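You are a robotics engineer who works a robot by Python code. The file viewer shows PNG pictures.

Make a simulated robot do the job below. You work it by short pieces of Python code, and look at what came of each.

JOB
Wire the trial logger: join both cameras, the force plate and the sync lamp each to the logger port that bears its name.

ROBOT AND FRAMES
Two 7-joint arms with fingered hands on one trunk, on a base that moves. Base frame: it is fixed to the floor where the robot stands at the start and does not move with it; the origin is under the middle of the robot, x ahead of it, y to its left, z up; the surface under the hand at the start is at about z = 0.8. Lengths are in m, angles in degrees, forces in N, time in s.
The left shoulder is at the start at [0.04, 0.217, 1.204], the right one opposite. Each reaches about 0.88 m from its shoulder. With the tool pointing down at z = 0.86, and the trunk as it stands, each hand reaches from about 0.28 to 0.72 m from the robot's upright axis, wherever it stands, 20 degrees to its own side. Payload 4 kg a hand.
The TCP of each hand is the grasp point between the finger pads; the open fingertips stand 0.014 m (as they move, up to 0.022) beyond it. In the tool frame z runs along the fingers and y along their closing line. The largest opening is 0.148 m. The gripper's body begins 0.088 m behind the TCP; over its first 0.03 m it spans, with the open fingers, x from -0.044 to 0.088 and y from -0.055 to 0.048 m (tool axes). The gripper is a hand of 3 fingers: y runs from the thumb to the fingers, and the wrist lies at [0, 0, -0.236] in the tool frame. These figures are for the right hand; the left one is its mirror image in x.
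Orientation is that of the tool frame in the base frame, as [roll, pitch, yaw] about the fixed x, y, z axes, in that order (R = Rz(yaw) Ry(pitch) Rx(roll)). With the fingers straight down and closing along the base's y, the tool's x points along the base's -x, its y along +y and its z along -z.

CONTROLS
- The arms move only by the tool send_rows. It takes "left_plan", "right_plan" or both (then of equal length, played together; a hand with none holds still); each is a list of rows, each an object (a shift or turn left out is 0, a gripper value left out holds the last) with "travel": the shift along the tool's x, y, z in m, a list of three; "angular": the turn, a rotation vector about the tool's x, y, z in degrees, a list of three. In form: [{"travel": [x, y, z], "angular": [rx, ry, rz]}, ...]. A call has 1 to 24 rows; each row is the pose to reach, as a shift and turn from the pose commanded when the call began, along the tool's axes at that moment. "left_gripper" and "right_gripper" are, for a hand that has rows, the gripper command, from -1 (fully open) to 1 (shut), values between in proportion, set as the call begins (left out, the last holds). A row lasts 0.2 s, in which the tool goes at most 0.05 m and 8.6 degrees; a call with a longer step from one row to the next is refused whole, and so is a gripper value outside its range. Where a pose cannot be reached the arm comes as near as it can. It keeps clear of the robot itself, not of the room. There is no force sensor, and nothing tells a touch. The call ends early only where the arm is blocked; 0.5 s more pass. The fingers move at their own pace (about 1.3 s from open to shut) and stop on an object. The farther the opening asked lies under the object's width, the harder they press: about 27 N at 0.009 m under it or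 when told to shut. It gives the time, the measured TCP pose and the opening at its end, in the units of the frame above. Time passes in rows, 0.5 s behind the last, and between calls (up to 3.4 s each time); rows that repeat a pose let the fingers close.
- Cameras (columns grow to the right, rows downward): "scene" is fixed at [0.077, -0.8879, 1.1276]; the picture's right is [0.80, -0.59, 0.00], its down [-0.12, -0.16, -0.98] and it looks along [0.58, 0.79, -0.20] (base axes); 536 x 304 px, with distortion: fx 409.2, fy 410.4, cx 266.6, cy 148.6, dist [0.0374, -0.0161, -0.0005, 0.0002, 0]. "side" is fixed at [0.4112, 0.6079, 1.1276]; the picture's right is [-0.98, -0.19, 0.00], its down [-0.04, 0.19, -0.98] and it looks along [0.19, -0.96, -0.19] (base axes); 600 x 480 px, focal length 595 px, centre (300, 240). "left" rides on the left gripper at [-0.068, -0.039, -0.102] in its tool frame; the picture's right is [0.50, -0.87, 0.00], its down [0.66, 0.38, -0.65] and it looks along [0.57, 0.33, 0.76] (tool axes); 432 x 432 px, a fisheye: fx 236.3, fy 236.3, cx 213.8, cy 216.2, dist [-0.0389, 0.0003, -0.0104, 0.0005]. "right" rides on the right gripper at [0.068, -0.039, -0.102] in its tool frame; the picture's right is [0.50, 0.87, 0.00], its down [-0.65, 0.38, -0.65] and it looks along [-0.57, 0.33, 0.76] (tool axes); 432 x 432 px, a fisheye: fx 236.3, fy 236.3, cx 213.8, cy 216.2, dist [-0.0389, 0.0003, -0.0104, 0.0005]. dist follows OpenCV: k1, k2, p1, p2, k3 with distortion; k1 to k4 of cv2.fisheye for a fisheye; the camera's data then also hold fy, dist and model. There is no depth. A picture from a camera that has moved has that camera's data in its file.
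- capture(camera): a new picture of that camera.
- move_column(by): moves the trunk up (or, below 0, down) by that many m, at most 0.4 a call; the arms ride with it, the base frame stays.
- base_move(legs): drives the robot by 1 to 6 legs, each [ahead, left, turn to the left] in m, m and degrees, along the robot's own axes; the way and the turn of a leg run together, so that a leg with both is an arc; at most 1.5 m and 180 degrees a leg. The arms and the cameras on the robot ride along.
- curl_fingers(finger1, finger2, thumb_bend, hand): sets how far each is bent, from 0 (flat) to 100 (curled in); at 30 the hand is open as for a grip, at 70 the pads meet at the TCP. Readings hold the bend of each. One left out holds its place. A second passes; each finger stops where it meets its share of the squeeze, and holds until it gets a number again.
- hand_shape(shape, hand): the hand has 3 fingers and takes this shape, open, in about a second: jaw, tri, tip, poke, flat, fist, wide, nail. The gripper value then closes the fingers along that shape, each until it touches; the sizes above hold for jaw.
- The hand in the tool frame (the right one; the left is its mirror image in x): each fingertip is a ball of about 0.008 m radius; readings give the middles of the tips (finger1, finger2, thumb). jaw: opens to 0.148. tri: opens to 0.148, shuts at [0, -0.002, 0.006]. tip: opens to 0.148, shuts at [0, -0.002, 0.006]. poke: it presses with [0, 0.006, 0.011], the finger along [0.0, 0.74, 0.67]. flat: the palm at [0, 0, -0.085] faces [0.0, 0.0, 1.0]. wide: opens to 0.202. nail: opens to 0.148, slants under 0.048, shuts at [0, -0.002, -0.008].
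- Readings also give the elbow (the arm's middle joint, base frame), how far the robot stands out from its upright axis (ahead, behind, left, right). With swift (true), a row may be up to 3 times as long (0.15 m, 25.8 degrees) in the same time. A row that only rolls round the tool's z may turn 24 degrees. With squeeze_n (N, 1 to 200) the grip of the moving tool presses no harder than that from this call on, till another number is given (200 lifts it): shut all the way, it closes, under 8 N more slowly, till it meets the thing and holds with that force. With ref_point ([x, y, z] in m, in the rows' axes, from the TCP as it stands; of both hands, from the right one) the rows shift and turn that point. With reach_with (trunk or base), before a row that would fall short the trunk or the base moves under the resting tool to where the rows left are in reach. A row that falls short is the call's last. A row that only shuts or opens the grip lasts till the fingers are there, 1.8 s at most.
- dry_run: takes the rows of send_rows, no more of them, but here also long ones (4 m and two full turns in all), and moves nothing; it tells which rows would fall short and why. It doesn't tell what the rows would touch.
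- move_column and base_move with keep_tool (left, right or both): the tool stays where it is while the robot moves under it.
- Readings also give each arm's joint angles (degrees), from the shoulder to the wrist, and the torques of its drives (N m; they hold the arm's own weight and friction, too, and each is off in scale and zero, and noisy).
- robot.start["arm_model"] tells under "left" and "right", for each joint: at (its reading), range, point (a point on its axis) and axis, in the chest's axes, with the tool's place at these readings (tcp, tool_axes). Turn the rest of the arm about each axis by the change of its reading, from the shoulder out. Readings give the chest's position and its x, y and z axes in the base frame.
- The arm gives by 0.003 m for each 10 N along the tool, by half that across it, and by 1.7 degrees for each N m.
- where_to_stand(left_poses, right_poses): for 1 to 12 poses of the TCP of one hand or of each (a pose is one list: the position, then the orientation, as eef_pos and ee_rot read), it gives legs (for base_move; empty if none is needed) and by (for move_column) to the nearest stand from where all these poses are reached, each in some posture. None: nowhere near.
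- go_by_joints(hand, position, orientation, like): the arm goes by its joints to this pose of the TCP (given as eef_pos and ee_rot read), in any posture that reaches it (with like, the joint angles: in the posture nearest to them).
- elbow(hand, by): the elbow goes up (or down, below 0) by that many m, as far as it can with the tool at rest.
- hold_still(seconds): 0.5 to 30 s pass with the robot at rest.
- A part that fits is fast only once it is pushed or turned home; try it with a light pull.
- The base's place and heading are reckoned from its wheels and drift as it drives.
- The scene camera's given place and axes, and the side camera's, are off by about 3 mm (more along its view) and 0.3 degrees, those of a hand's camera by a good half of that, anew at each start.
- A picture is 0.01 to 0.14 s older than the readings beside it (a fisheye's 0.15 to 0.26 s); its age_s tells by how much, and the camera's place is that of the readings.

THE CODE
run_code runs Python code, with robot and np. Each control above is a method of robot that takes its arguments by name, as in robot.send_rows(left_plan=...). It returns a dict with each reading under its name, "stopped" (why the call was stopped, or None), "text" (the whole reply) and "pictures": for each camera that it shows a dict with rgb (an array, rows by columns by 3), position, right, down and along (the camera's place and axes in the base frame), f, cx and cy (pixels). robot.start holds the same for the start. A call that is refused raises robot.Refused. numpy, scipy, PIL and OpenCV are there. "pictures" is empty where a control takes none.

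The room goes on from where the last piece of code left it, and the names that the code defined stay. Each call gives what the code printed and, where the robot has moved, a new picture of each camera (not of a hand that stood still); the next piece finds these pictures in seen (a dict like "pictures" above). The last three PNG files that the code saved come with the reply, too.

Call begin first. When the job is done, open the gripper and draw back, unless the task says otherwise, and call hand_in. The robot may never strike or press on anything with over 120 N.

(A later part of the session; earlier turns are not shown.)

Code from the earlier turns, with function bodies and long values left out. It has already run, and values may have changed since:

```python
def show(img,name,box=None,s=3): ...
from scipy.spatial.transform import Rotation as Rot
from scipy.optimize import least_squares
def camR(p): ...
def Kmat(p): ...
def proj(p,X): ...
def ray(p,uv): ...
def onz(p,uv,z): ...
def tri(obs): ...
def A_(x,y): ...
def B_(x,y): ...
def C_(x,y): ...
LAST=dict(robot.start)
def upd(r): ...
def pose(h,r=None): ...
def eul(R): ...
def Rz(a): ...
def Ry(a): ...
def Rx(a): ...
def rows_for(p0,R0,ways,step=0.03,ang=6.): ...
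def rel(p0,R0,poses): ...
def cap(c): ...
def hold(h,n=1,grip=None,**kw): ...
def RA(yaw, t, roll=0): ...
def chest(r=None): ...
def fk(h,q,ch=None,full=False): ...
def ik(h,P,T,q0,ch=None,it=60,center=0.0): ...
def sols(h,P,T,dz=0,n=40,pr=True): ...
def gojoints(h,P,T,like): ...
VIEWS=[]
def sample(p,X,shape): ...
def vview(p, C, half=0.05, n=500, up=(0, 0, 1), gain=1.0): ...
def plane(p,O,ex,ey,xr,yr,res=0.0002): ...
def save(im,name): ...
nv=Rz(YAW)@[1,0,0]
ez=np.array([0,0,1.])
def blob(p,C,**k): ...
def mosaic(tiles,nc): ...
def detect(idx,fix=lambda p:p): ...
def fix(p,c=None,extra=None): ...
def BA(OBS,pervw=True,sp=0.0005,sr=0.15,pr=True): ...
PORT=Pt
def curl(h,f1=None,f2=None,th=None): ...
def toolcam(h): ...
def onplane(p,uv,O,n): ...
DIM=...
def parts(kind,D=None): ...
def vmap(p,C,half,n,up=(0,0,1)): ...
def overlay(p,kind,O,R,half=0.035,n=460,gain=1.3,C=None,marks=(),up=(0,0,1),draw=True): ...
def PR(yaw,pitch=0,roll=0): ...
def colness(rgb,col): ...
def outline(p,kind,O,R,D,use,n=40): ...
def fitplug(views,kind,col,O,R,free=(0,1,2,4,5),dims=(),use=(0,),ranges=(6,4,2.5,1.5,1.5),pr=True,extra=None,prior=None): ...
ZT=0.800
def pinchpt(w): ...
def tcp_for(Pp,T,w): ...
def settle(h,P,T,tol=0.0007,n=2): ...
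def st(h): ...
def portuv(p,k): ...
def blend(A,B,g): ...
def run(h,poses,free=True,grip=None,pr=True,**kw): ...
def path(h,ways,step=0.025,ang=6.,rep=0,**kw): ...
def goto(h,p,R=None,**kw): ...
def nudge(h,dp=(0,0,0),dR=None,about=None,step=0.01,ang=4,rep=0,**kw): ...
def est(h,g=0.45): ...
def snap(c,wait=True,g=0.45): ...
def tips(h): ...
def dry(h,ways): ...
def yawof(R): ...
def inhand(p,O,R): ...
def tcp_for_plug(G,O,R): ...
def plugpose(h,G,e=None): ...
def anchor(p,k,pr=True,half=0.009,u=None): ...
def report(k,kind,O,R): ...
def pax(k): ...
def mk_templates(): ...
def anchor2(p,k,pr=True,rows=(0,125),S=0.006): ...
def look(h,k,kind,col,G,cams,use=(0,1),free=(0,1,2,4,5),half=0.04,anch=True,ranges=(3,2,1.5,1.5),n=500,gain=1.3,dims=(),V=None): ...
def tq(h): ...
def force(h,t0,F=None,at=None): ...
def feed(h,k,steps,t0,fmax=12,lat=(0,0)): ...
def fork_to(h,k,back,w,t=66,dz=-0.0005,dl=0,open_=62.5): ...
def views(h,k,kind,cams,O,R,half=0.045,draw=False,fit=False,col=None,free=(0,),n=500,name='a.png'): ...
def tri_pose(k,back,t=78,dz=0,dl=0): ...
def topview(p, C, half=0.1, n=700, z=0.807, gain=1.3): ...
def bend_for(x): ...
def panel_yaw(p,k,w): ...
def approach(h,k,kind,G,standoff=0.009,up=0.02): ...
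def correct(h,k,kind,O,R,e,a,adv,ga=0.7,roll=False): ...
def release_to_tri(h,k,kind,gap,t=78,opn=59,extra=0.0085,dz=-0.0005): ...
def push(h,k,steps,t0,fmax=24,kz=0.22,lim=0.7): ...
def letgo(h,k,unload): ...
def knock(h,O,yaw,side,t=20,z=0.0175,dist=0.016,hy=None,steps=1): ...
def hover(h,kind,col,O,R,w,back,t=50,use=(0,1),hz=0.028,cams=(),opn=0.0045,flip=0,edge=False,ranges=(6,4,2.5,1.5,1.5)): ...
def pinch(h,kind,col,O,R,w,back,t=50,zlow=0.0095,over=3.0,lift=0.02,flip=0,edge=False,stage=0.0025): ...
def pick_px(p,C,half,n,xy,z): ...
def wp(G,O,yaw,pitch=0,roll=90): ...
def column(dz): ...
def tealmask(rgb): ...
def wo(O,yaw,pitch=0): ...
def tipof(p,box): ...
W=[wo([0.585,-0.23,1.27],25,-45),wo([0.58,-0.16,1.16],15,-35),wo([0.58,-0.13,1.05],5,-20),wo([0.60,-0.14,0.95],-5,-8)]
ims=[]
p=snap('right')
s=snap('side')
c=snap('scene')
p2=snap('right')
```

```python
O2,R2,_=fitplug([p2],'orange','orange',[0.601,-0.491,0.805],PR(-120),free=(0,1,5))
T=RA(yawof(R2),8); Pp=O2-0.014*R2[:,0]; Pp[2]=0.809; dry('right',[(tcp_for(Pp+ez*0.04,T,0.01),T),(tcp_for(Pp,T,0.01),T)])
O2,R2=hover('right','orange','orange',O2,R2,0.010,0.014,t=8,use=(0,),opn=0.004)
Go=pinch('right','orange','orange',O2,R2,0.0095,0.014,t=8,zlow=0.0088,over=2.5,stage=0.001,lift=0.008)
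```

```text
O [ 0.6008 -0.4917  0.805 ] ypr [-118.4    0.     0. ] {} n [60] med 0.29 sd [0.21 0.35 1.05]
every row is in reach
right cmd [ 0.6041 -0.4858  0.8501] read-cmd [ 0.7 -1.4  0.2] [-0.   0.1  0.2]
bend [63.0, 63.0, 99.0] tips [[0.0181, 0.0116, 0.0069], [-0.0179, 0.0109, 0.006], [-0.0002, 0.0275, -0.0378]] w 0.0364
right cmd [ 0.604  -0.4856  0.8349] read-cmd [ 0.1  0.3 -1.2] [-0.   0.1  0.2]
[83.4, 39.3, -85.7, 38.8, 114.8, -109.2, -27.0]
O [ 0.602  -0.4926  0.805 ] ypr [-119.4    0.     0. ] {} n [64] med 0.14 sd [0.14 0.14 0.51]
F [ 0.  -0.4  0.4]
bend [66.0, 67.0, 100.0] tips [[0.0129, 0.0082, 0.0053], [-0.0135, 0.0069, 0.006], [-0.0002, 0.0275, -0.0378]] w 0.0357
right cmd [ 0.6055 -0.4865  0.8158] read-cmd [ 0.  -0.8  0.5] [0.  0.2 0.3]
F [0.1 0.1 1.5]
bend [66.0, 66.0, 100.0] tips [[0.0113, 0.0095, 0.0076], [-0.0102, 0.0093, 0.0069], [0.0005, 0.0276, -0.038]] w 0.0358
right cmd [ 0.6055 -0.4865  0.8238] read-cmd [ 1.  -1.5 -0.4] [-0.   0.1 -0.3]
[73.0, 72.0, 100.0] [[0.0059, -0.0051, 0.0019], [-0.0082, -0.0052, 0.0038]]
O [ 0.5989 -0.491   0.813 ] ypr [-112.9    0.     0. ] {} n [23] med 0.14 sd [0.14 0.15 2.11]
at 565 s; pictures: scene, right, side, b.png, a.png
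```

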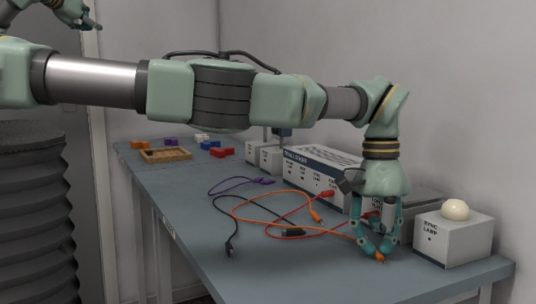

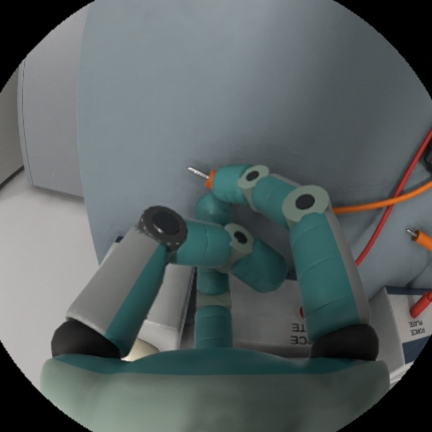

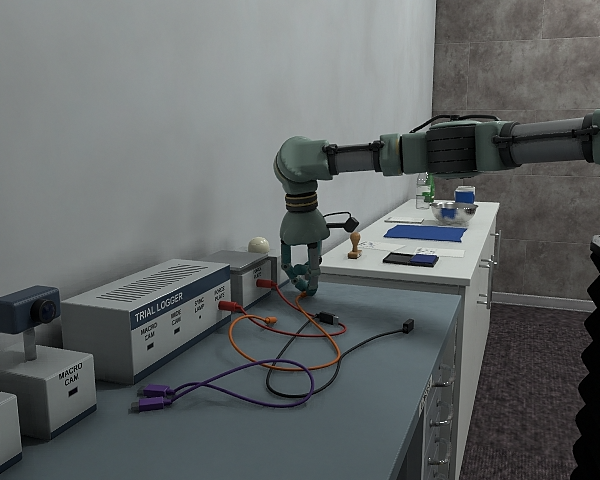

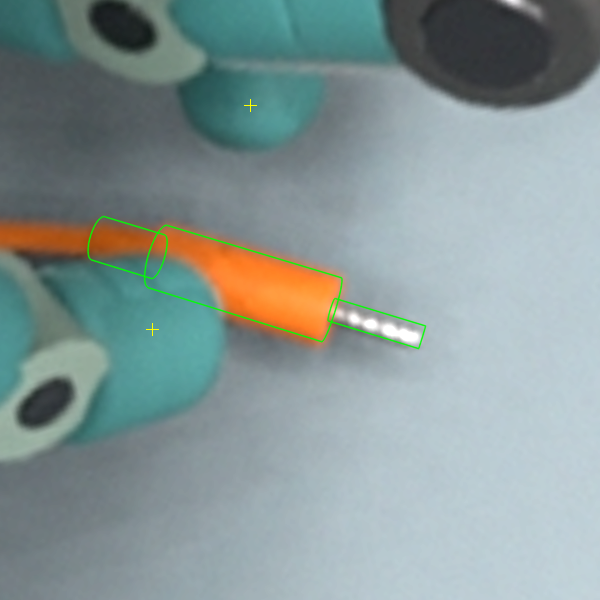

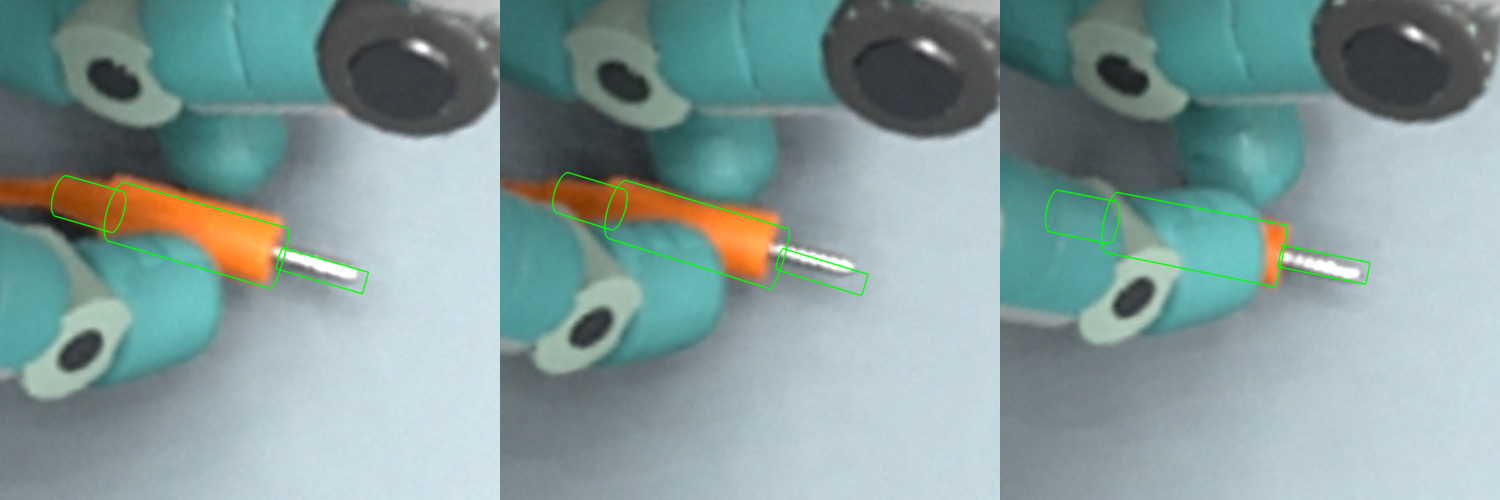

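```python
nudge('right',ez*0.012,free=False); hold('right',1,squeeze_n=10); curl('right',62,62,100)
p=snap('right'); O2,R2,_=fitplug([p],'orange','orange',O2,R2,free=(0,1,5))
O2,R2=hover('right','orange','orange',O2,R2,0.010,0.014,t=14,use=(0,),opn=0.004)
Go=pinch('right','orange','orange',O2,R2,0.0095,0.014,t=14,zlow=0.0095,over=2.0,stage=0.001,lift=0.006)
```

```text
right cmd [ 0.6055 -0.4865  0.8358] read-cmd [ 1.9 -1.4  1.7] [ 0.   0.2 -0.3]
bend [62.0, 62.0, 100.0] tips [[0.019, 0.0109, 0.0057], [-0.0204, 0.0112, 0.0063], [-0.0004, 0.027, -0.0418]] w 0.0383
O [ 0.6036 -0.493   0.805 ] ypr [-115.3    0.     0. ] {} n [66] med 0.13 sd [0.12 0.15 0.51]
right cmd [ 0.607  -0.486   0.8512] read-cmd [1.1 0.1 3. ] [-0.  -0.3 -0.2]
bend [63.0, 63.0, 100.0] tips [[0.0177, 0.0107, 0.0063], [-0.0172, 0.0104, 0.0061], [0.0, 0.028, -0.0391]] w 0.0365
right cmd [ 0.6069 -0.4862  0.8357] read-cmd [ 0.6 -0.7 -0.8] [-0.  -0.3 -0.3]
[83.5, 36.5, -86.5, 37.5, 110.9, -111.4, -26.8]
O [ 0.6044 -0.4935  0.805 ] ypr [-115.3    0.     0. ] {} n [64] med 0.12 sd [0.15 0.15 0.51]
F [0.5 0.5 0.2]
bend [66.0, 66.0, 100.0] tips [[0.0146, 0.0089, 0.006], [-0.0134, 0.0075, 0.0058], [0.0, 0.028, -0.0391]] w 0.036
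right cmd [ 0.6078 -0.4864  0.8172] read-cmd [-0.3  0.8  0.1] [0.1 0.  0. ]
F [ 0.2 -0.1  0.7]
bend [67.0, 67.0, 100.0] tips [[0.011, 0.008, 0.0064], [-0.0113, 0.0067, 0.0058], [-0.0008, 0.0283, -0.0397]] w 0.0365
right cmd [ 0.6078 -0.4864  0.8232] read-cmd [ 0.7  0.2 -1. ] [0.  0.1 0.1]
[68.0, 68.0, 100.0] [[0.0087, 0.0062, 0.0065], [-0.0092, 0.0061, 0.0067]]
O [ 0.6025 -0.4925  0.811 ] ypr [-114.4    0.     0. ] {} n [48] med 0.21 sd [0.14 0.13 0.57]
at 580 s; pictures: scene, right, side, b.png, a.png
```

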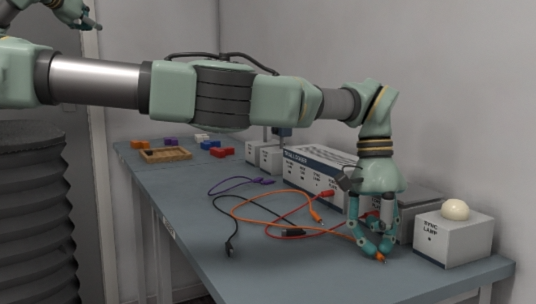

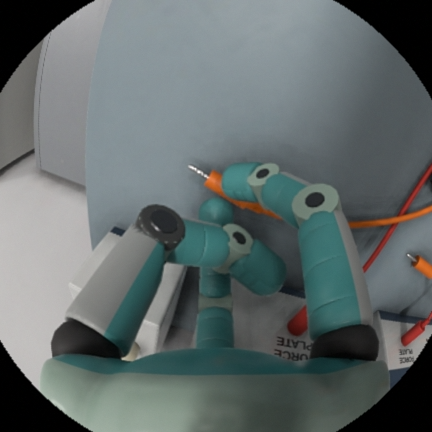

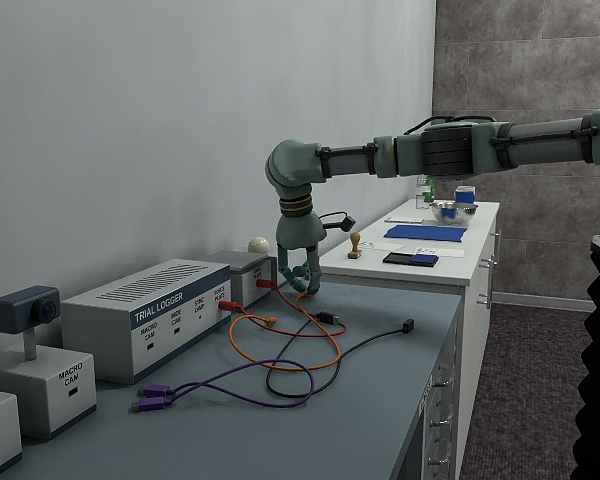

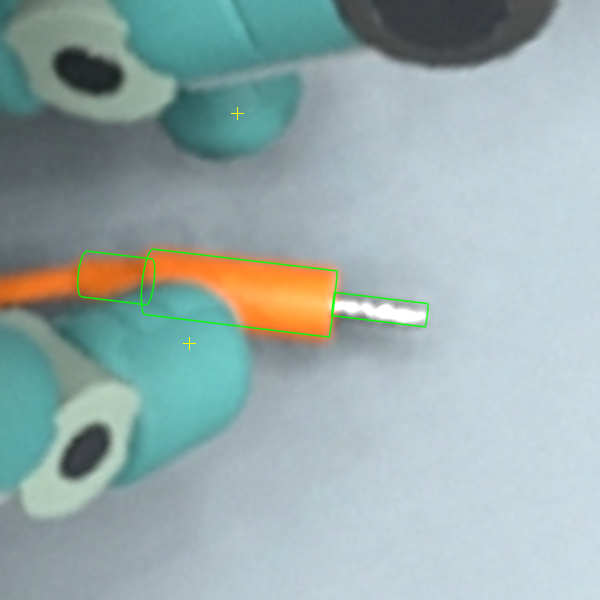

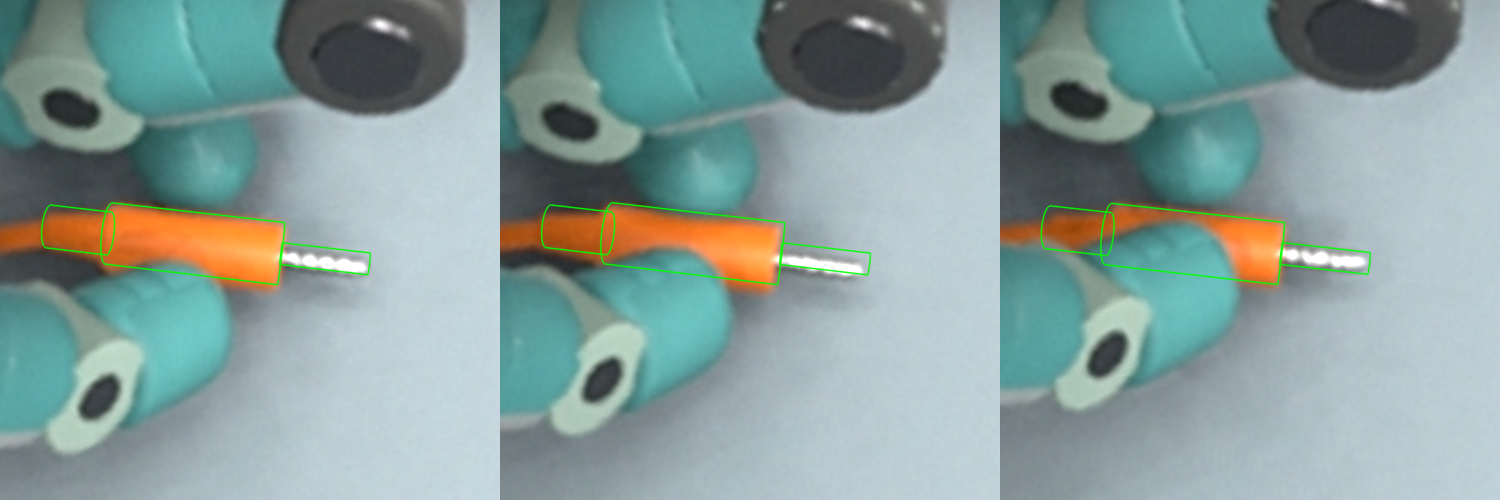

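```python
nudge('right',ez*0.012,free=False); curl('right',63,63,100)
p=snap('right'); O2,R2,_=fitplug([p],'orange','orange',O2,R2,free=(0,1,5))
def swivel(h,O,yaw,newC,newyaw,w=0.011,t=8,z=0.0098,gap=0.002):
    hd=Rz(yaw)@[1,0,0]; C=O-0.014*hd; C[2]=ZT+0.025; ww=w+2*gap
    T=RA(yaw,t); goto(h,tcp_for(C,T,ww),T,step=0.01)
    C[2]=ZT+z; goto(h,tcp_for(C,T,ww),T,step=0.004,free=False); b=bend_for(ww/2+0.008); curl(h,b,b)
    lag=np.degrees(np.arccos((w/2+0.0075)/(ww/2+0.008)))*np.sign(newyaw-yaw); n=int(abs(newyaw+lag-yaw)/5)+1
    N=np.array([newC[0],newC[1],ZT+z]); ps=[]
    for i in range(1,n+1):
        T=RA(yaw+(newyaw+lag-yaw)*i/n,t); ps.append((tcp_for(C+(N-C)*i/n,T,ww),T))
    run(h,ps,free=False); pa=snap(h); print(LAST[h+'_joint angles'])
    T=RA(newyaw+lag*0.3,t); goto(h,tcp_for(N,T,ww),T,free=False); nudge(h,ez*0.03,step=0.006); pb=snap(h)
    save(np.hstack([topview(q,N,0.06,600,z=0.805) for q in(pa,pb)]),'a.png'); return pb
p=swivel('right',O2,yawof(R2),[0.585,-0.49],-30)
```

```text
right cmd [ 0.6078 -0.4864  0.8352] read-cmd [0.3 0.8 1.1] [0.  0.1 0.1]
bend [63.0, 63.0, 100.0] tips [[0.0178, 0.0119, 0.0057], [-0.0181, 0.0108, 0.0062], [-0.0001, 0.0288, -0.0376]] w 0.0359
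O [ 0.6056 -0.4943  0.805 ] ypr [-113.5    0.     0. ] {} n [65] med 0.12 sd [0.14 0.14 0.47]
right cmd [ 0.6076 -0.4895  0.8324] read-cmd [-1.  -1.   0.5] [ 0.1 -0.   0.1]
right cmd [ 0.6077 -0.4894  0.8171] read-cmd [0.1 0.2 0.3] [0.1 0.1 0.1]
bend [64.0, 64.0, 100.0] tips [[0.017, 0.0107, 0.0052], [-0.0167, 0.0093, 0.0061], [-0.0001, 0.0288, -0.0376]] w 0.0355
right cmd [ 0.5936 -0.4895  0.8171] read-cmd [-0.9  1.2  0.6] [-0.1 -0.1 -0.1]
[72.9, 52.6, -70.7, 60.2, 107.5, -97.7, -147.2]
right cmd [ 0.5931 -0.493   0.8171] read-cmd [-1.4 -1.7  0.3] [-0.1  0.3  0. ]
right cmd [ 0.5932 -0.493   0.8469] read-cmd [ 0.6 -0.3 -1.1] [-0.1  0.3  0. ]
at 595 s; pictures: scene, right, side, a.png
```

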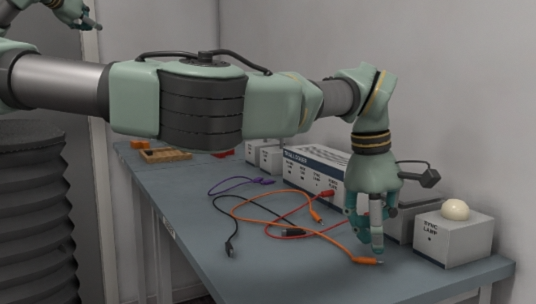

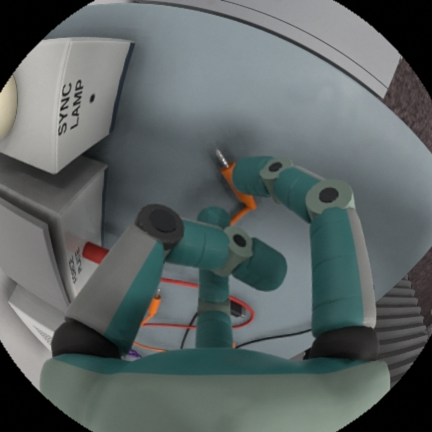

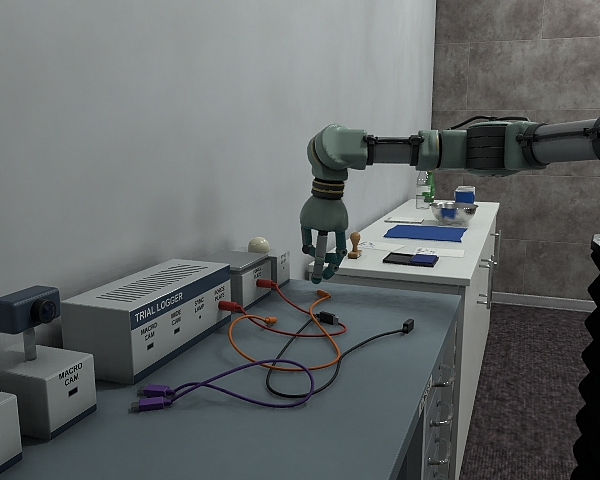

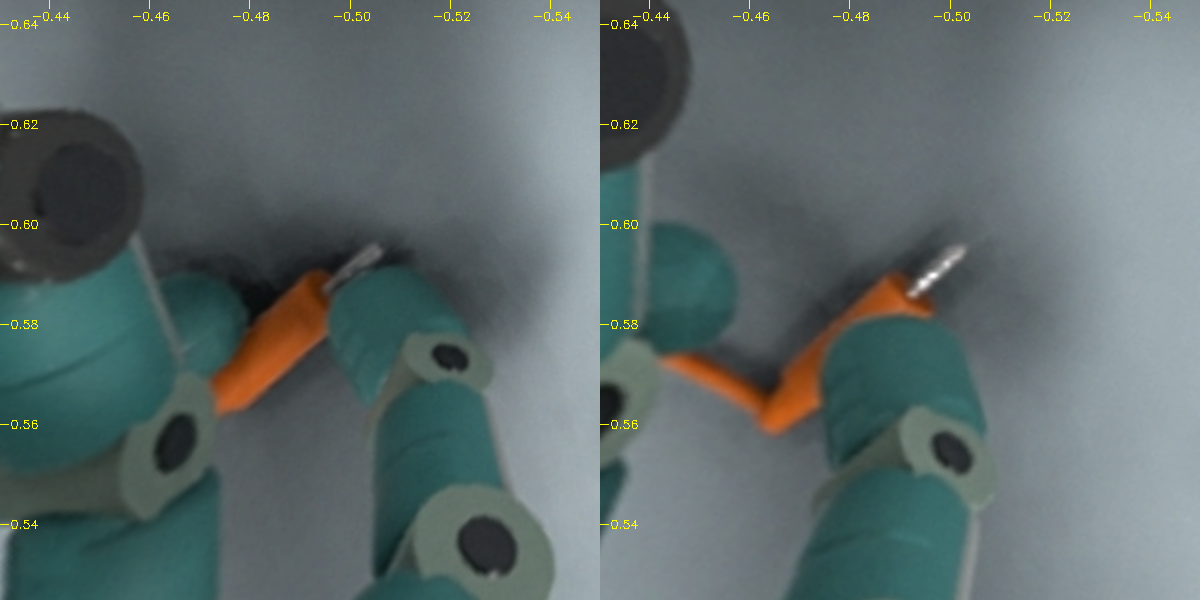

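```python
DIM['orange'].update(r=0.0053)
O2,R2,_=fitplug([p],'orange','orange',[0.586,-0.492,0.8053],PR(-49),free=(0,1,5))
nudge('right',ez*0.02); hold('right',1,squeeze_n=16)
O2,R2=hover('right','orange','orange',O2,R2,0.0105,0.016,t=52,use=(0,),opn=0.004)
Go=pinch('right','orange','orange',O2,R2,0.0098,0.016,t=52,zlow=0.0078,over=2.3,stage=0.003,lift=0.012)
```

```text
O [ 0.5868 -0.492   0.8053] ypr [-47.   0.   0.] {} n [43] med 0.35 sd [0.2  0.21 0.99]
right cmd [ 0.5931 -0.493   0.8666] read-cmd [-0.4 -0.1 -1.9] [-0.1  0.2  0. ]
right cmd [ 0.5762 -0.4805  0.8532] read-cmd [-0.1  0.1 -0.1] [-0.  -0.  -0.1]
bend [63.0, 63.0, 100.0] tips [[0.0186, 0.0099, 0.0058], [-0.0181, 0.0105, 0.0065], [-0.0001, 0.0288, -0.0376]] w 0.0363
right cmd [ 0.576  -0.4803  0.8382] read-cmd [-1.1  1.5  0. ] [-0.   0.  -0.1]
[66.1, 59.8, -83.1, 104.3, 54.7, -102.8, -48.2]
O [ 0.5873 -0.4959  0.8053] ypr [-47.9   0.    0. ] {} n [54] med 0.10 sd [0.21 0.14 0.51]
F [ 1.  -0.  -0.4]
bend [66.0, 66.0, 100.0] tips [[0.0135, 0.0086, 0.0063], [-0.0141, 0.0078, 0.0065], [-0.0001, 0.0288, -0.0376]] w 0.036
right cmd [ 0.5767 -0.4842  0.8178] read-cmd [ 1.5 -0.1  0.5] [ 0.1  0.1 -0. ]
F [-0.1  0.4  1. ]
bend [69.0, 65.0, 100.0] tips [[0.0074, 0.0056, 0.0058], [-0.0141, 0.0081, 0.0071], [-0.0005, 0.0275, -0.039]] w 0.0353
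right cmd [ 0.5767 -0.4842  0.8298] read-cmd [1.2 0.3 0.2] [0.1 0.1 0.1]
[70.0, 64.0, 100.0] [[0.007, 0.0058, 0.0047], [-0.0128, 0.0104, 0.0083]]
O [ 0.5856 -0.4935  0.8173] ypr [-47.8   0.    0. ] {} n [31] med 0.23 sd [0.15 0.19 0.7 ]
at 610 s; pictures: scene, right, side, b.png, a.png
```

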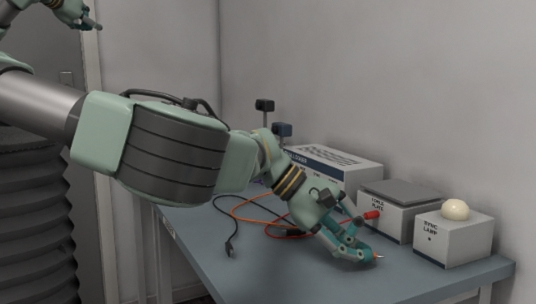

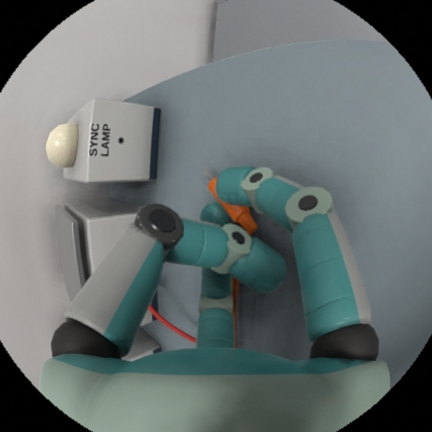

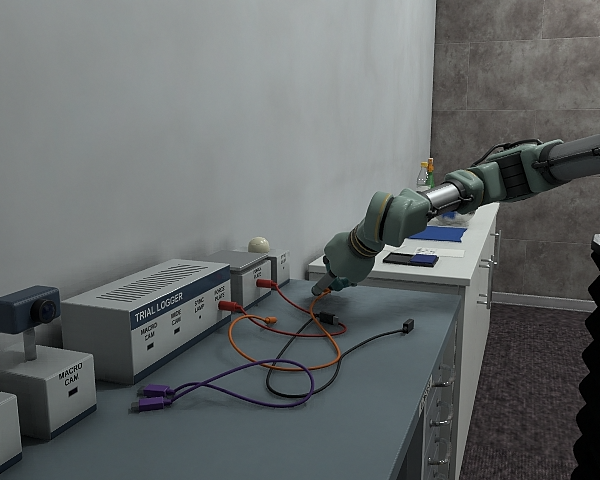

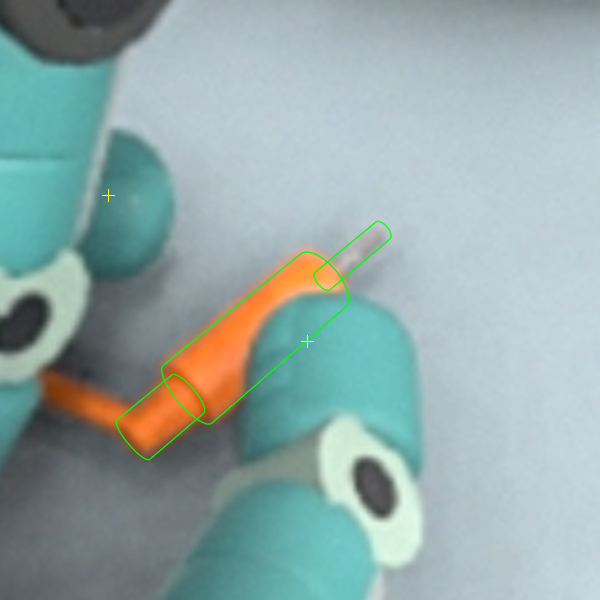

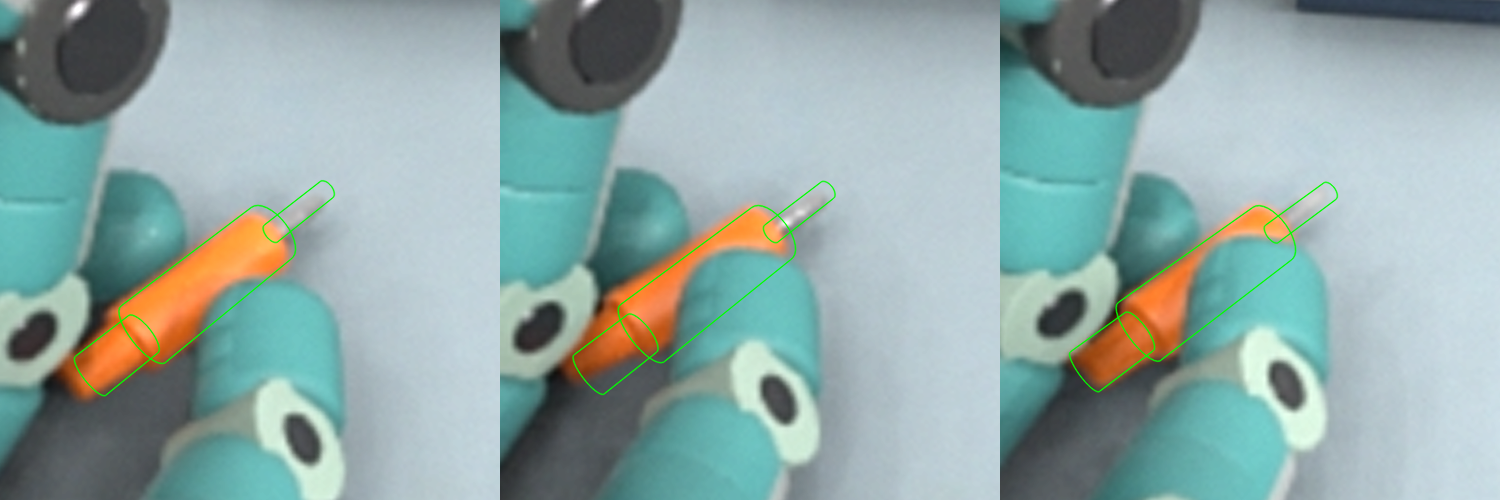

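```python
approach('right','Ds','orange',Go,up=0.002,standoff=0.010)
G1,O2,R2,e,a=look('right','Ds','orange','orange',Go,['right','side','scene'],half=0.035,ranges=(5,3,2,1.5))
print(LAST['right_fingertips'])
```

```text
right cmd [ 0.6302 -0.5316  0.8522] read-cmd [ 1.3 -0.1  0.6] [ 0.3 -0.1 -0.2]
[70.0, 64.0, 100.0] [70.1, 70.7, -86.1, 87.3, 52.7, -38.1, -116.2]
right anchor shift mm [ 0.5 -1.   0. ] ncc 0.98
O [ 0.6443 -0.5318  0.8357] ypr [-3.8  7.4  0.5] {} n [33, 4, 0] med 0.13 sd [1.53 0.67 1.07 4.76 2.73]
tip (ahead,left,up) mm [-8.83  3.59 -5.78] yaw,pitch(down+),roll [6.  7.4 0.5]
in hand [-3.   5.3 20.5] change [-2.9  3.3  2.8] [6.1 7.5 0.4]
[[0.007, 0.0058, 0.0047], [-0.0128, 0.0104, 0.0083], [-0.0005, 0.0275, -0.039]]
at 615 s; pictures: scene, right, side, a.png
```

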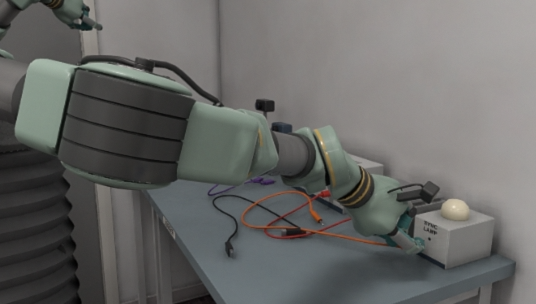

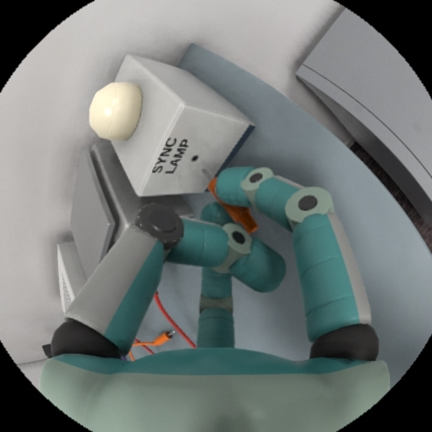

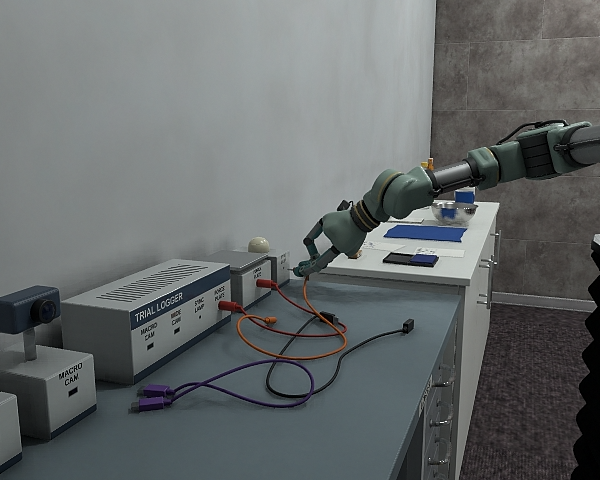

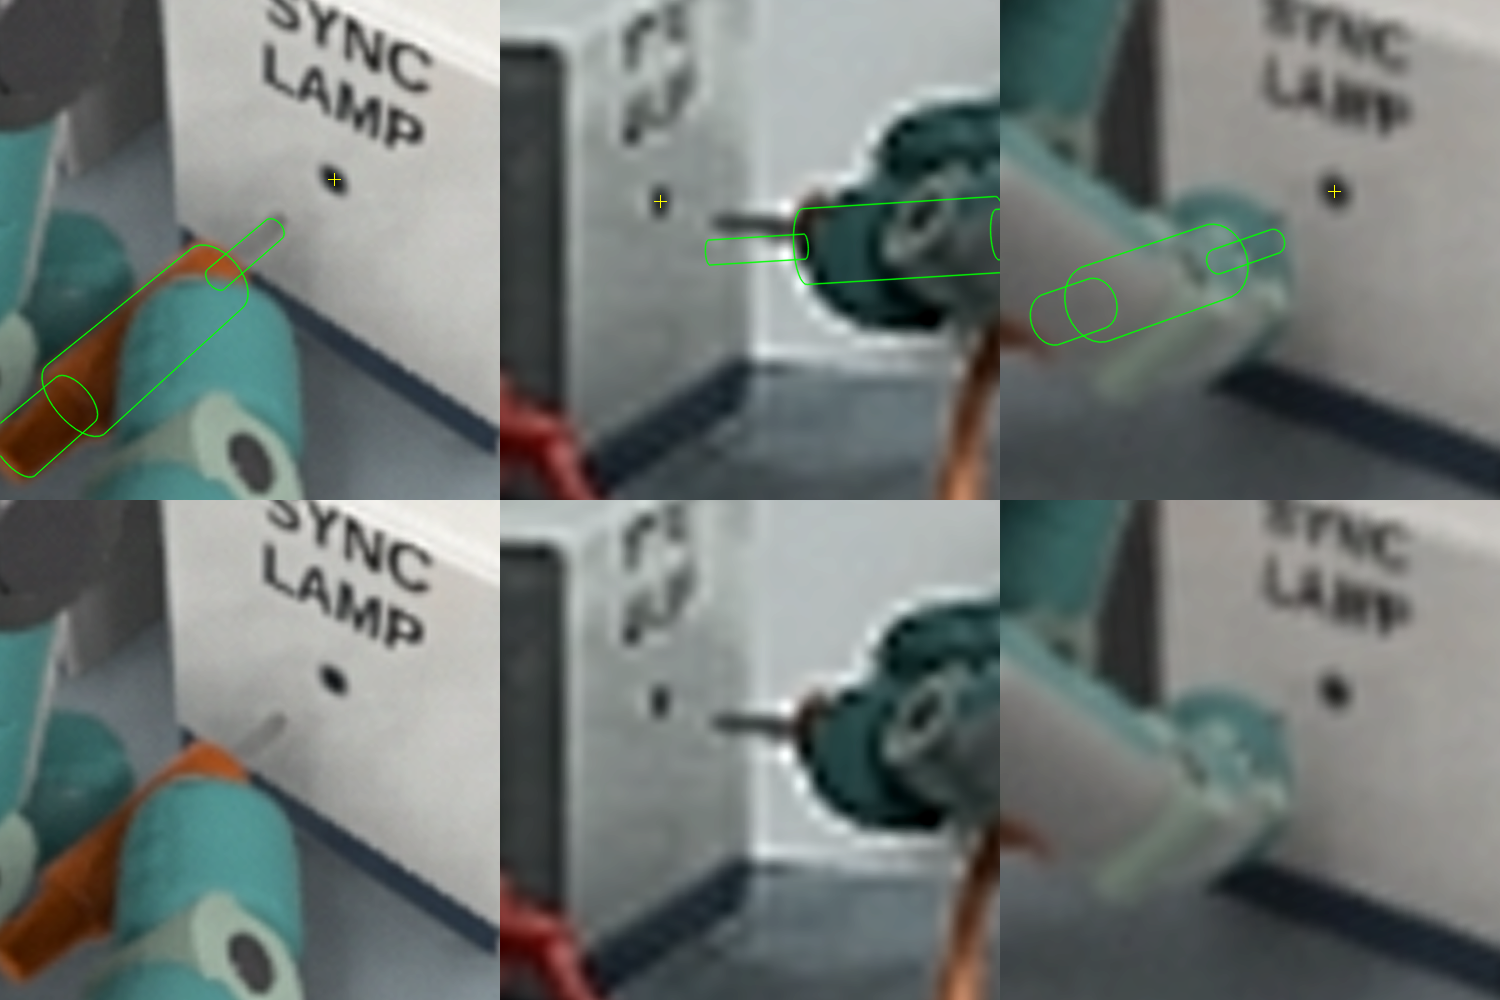

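```python
LV={}
def tiles(V,kind,O,R,k,half,n=500,gain=1.3,C=None):
    C=O+0.008*R[:,0] if C is None else C; LV.update(V=V,C=C,half=half,n=n)
    save(mosaic([overlay(q,kind,O,R,half,n,C=C,marks=[PORT[k]] if k else [],gain=gain) for q in V]+[overlay(q,kind,O,R,half,n,C=C,draw=False,gain=gain) for q in V],len(V)),'a.png')
def anchored(h,k,cams):
    V0=[snap(c,wait=(i==0),g=0.3) for i,c in enumerate(cams)]; V=[anchor2(p,k) for p in V0]
    V[0]['tcp']=(V0[0]['tcp'][0]+V[0]['position']-V0[0]['position'],V0[0]['tcp'][1]); return V
def click(x,y):
    n=LV['n']; i=int(x//n); return i,vmap(LV['V'][i],LV['C'],LV['half'],n)[1](x%n,y%n)
def refit(h,k,kind,col,O,R,pts,free=(0,1,2,4,5),wt=3.0,use=(0,),ranges=(3,2,1.5),G=None):
    V=LV['V']; ob=[(click(*xy),np.array(m,float)*1e-3) for xy,m in pts]
    def ex(O2,R2,D2): return np.concatenate([(proj(V[i],O2+R2@m)[0]-u) for (i,u),m in ob]*int(wt))
    fr=list(free)
    def app(x):
        d=np.zeros(6); d[fr]=x; return O+R@d[:3]*1e-3,R@Rot.from_rotvec(d[3:],degrees=True).as_matrix()
    s=least_squares(lambda x:np.r_[ex(*app(x),None),x*0.05],np.zeros(len(fr))); O,R=app(s.x)
    if use: O,R,_=fitplug(V,kind,col,O,R,use=use,free=free,ranges=ranges,extra=ex)
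    print('pt res',np.round(ex(O,R,None)[:2*len(ob)],1))
    e,a=report(k,kind,O,R) if k else (None,None); tiles(V,kind,O,R,k,LV['half'],LV['n'],C=LV['C'])
    return inhand(V[0],O,R),O,R,e,a
V=[anchor2(fix(v),'Ds') for v in VIEWS[-3:]]; V[0]['tcp']=(VIEWS[-3]['tcp'][0]+V[0]['position']-fix(VIEWS[-3])['position'],VIEWS[-3]['tcp'][1])
LV.update(V=V,C=O2+0.008*R2[:,0],half=0.035,n=500)
Oi,Ri=plugpose('right',Go,V[0]['tcp'])
G1,O2,R2,e,a=refit('right','Ds','orange','orange',Oi,Ri,[((283,217),(13.5,0,0)),((715,222),(13.5,0,0)),((797,228),(1,0,0))])
```

```text
right anchor shift mm [ 0.5 -1.   0. ] ncc 0.98
O [ 0.6442 -0.5324  0.8371] ypr [-9.  -2.5  0.1] {} n [28, 1, 0] med 0.12 sd [0.29 0.28 0.44 1.13 0.72]
pt res [-0.  -0.   0.   0.   0.1  0.4]
tip (ahead,left,up) mm [-8.59  1.68 -1.93] yaw,pitch(down+),roll [ 0.8 -2.5  0.1]
at 615 s; pictures: a.png
```

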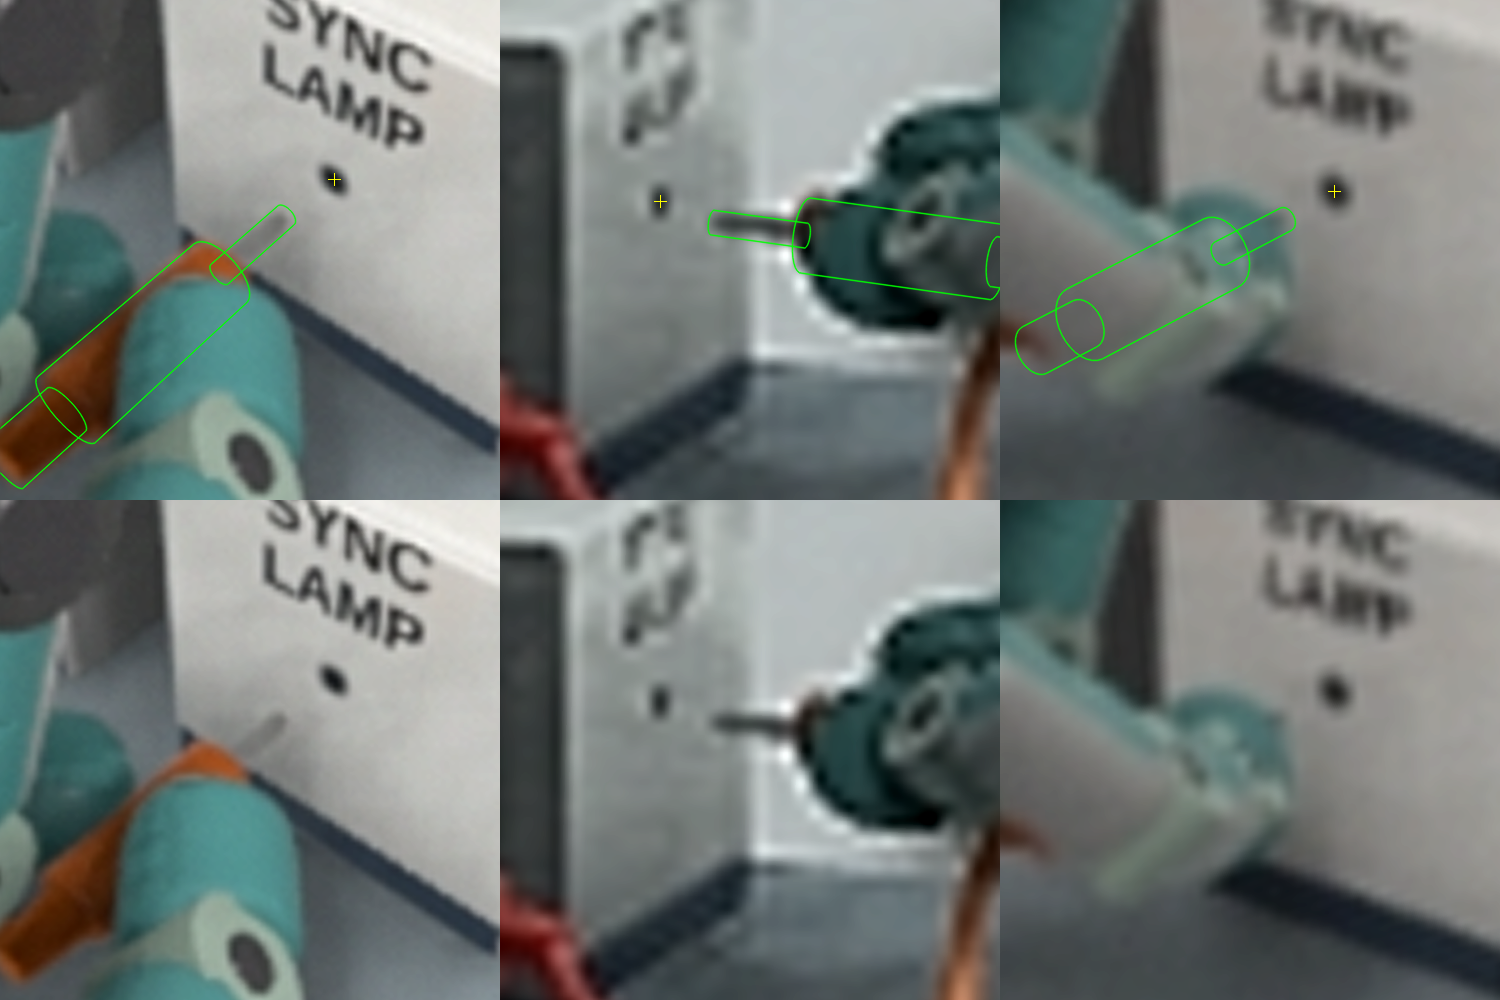

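```python
correct('right','Ds','orange',O2,R2,e,a,0.0055,ga=0.5)
V=anchored('right','Ds',['right','side','scene']); O2,R2=plugpose('right',G1,V[0]['tcp']); report('Ds','orange',O2,R2); tiles(V,'orange',O2,R2,'Ds',0.022,C=PORT['Ds']-0.007*nv)
```

```text
right cmd [ 0.6356 -0.5341  0.8548] read-cmd [-0.3  1.1  0.4] [0.2 0.1 0.3]
right anchor shift mm [-0.4  0.6 -0.1] ncc 0.97
tip (ahead,left,up) mm [-4.76  1.68 -0.21] yaw,pitch(down+),roll [ 0.5 -1.2  0.1]
at 617 s; pictures: scene, right, side, a.png
```

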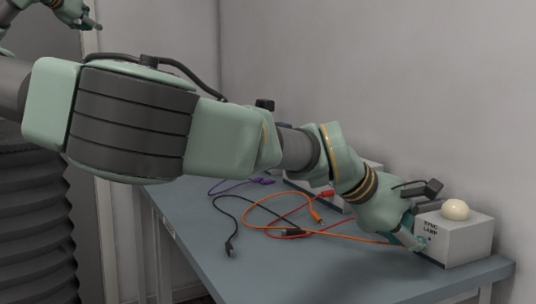

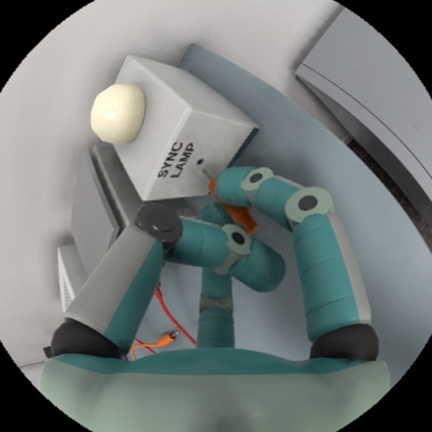

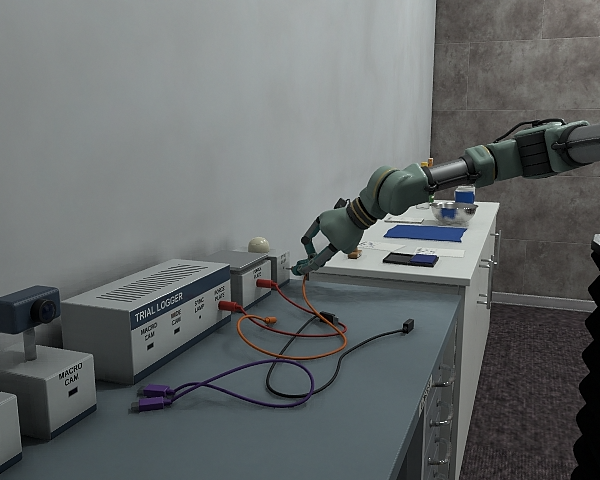

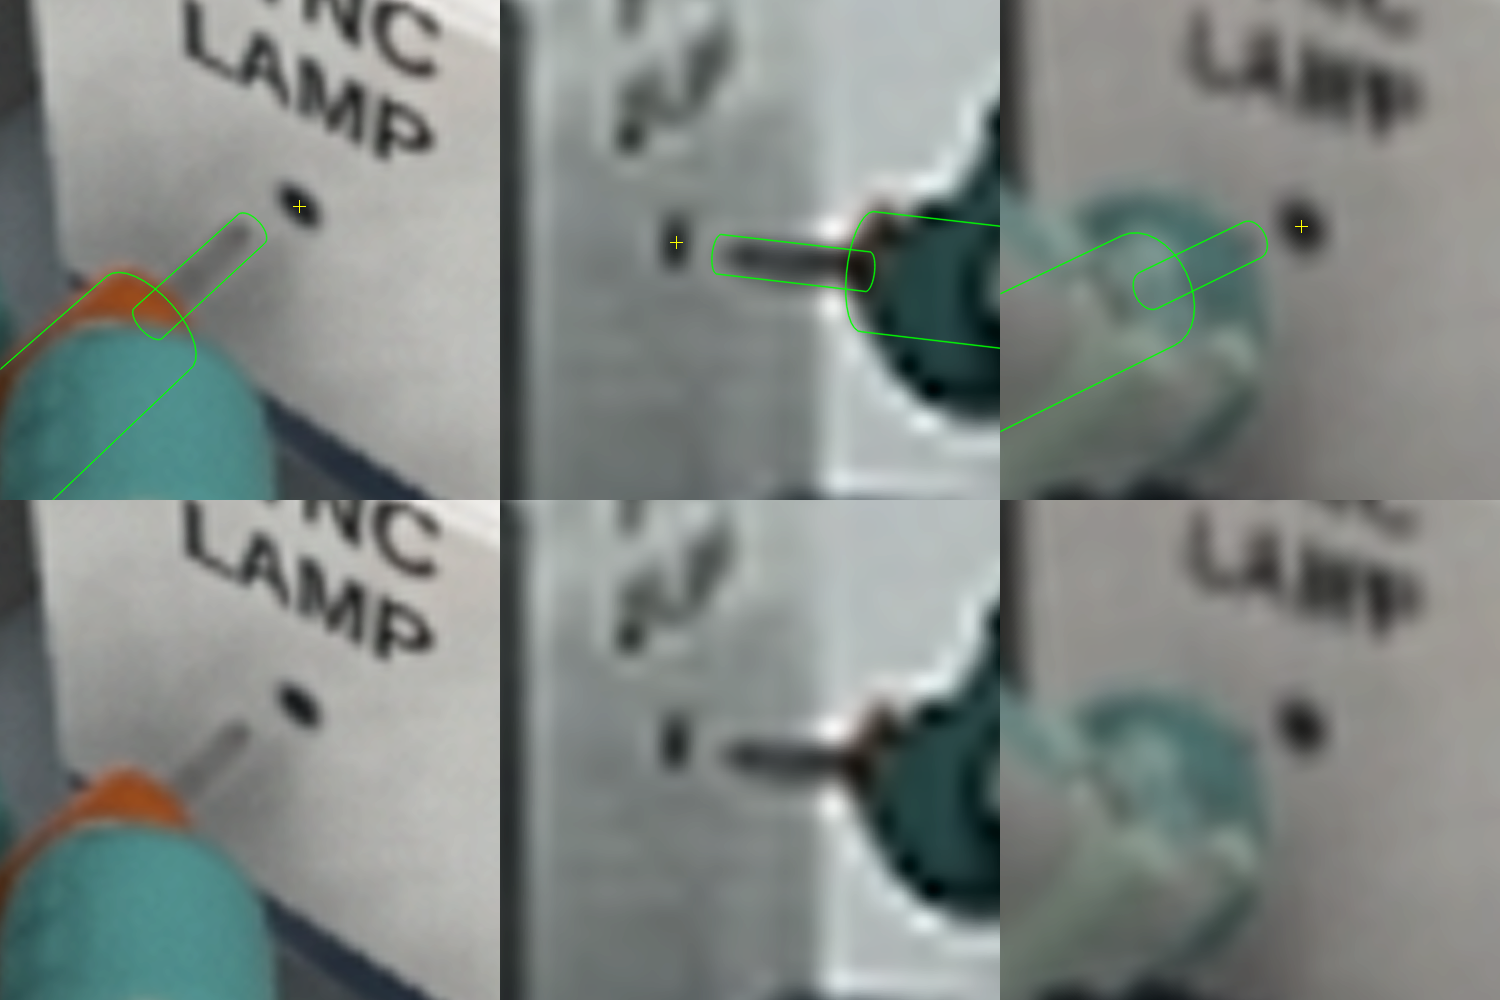

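```python
_,O2,R2,e,a=refit('right','Ds','orange','orange',O2,R2,[((248,229),(13.3,0,0)),((722,256),(13.3,0,0))],free=(0,1,2),use=())
correct('right','Ds','orange',O2,R2,e,a,0.003,ga=0.0)
V=anchored('right','Ds',['right','side','scene']); O2,R2=plugpose('right',G1,V[0]['tcp']); report('Ds','orange',O2,R2); tiles(V,'orange',O2,R2,'Ds',0.022,C=PORT['Ds']-0.007*nv)
```

```text
pt res [ 0.   0.  -0.1 -0.1]
tip (ahead,left,up) mm [-4.28  1.84 -0.2 ] yaw,pitch(down+),roll [ 0.5 -1.2  0.1]
right cmd [ 0.6383 -0.5364  0.855 ] read-cmd [-0.9  2.   1.1] [0.3 0.1 0.3]
right anchor shift mm [-0.9  1.1 -0.3] ncc 0.97
tip (ahead,left,up) mm [-2.55  0.52 -0.  ] yaw,pitch(down+),roll [ 0.5 -1.2  0.1]
at 618 s; pictures: scene, side, a.png
```

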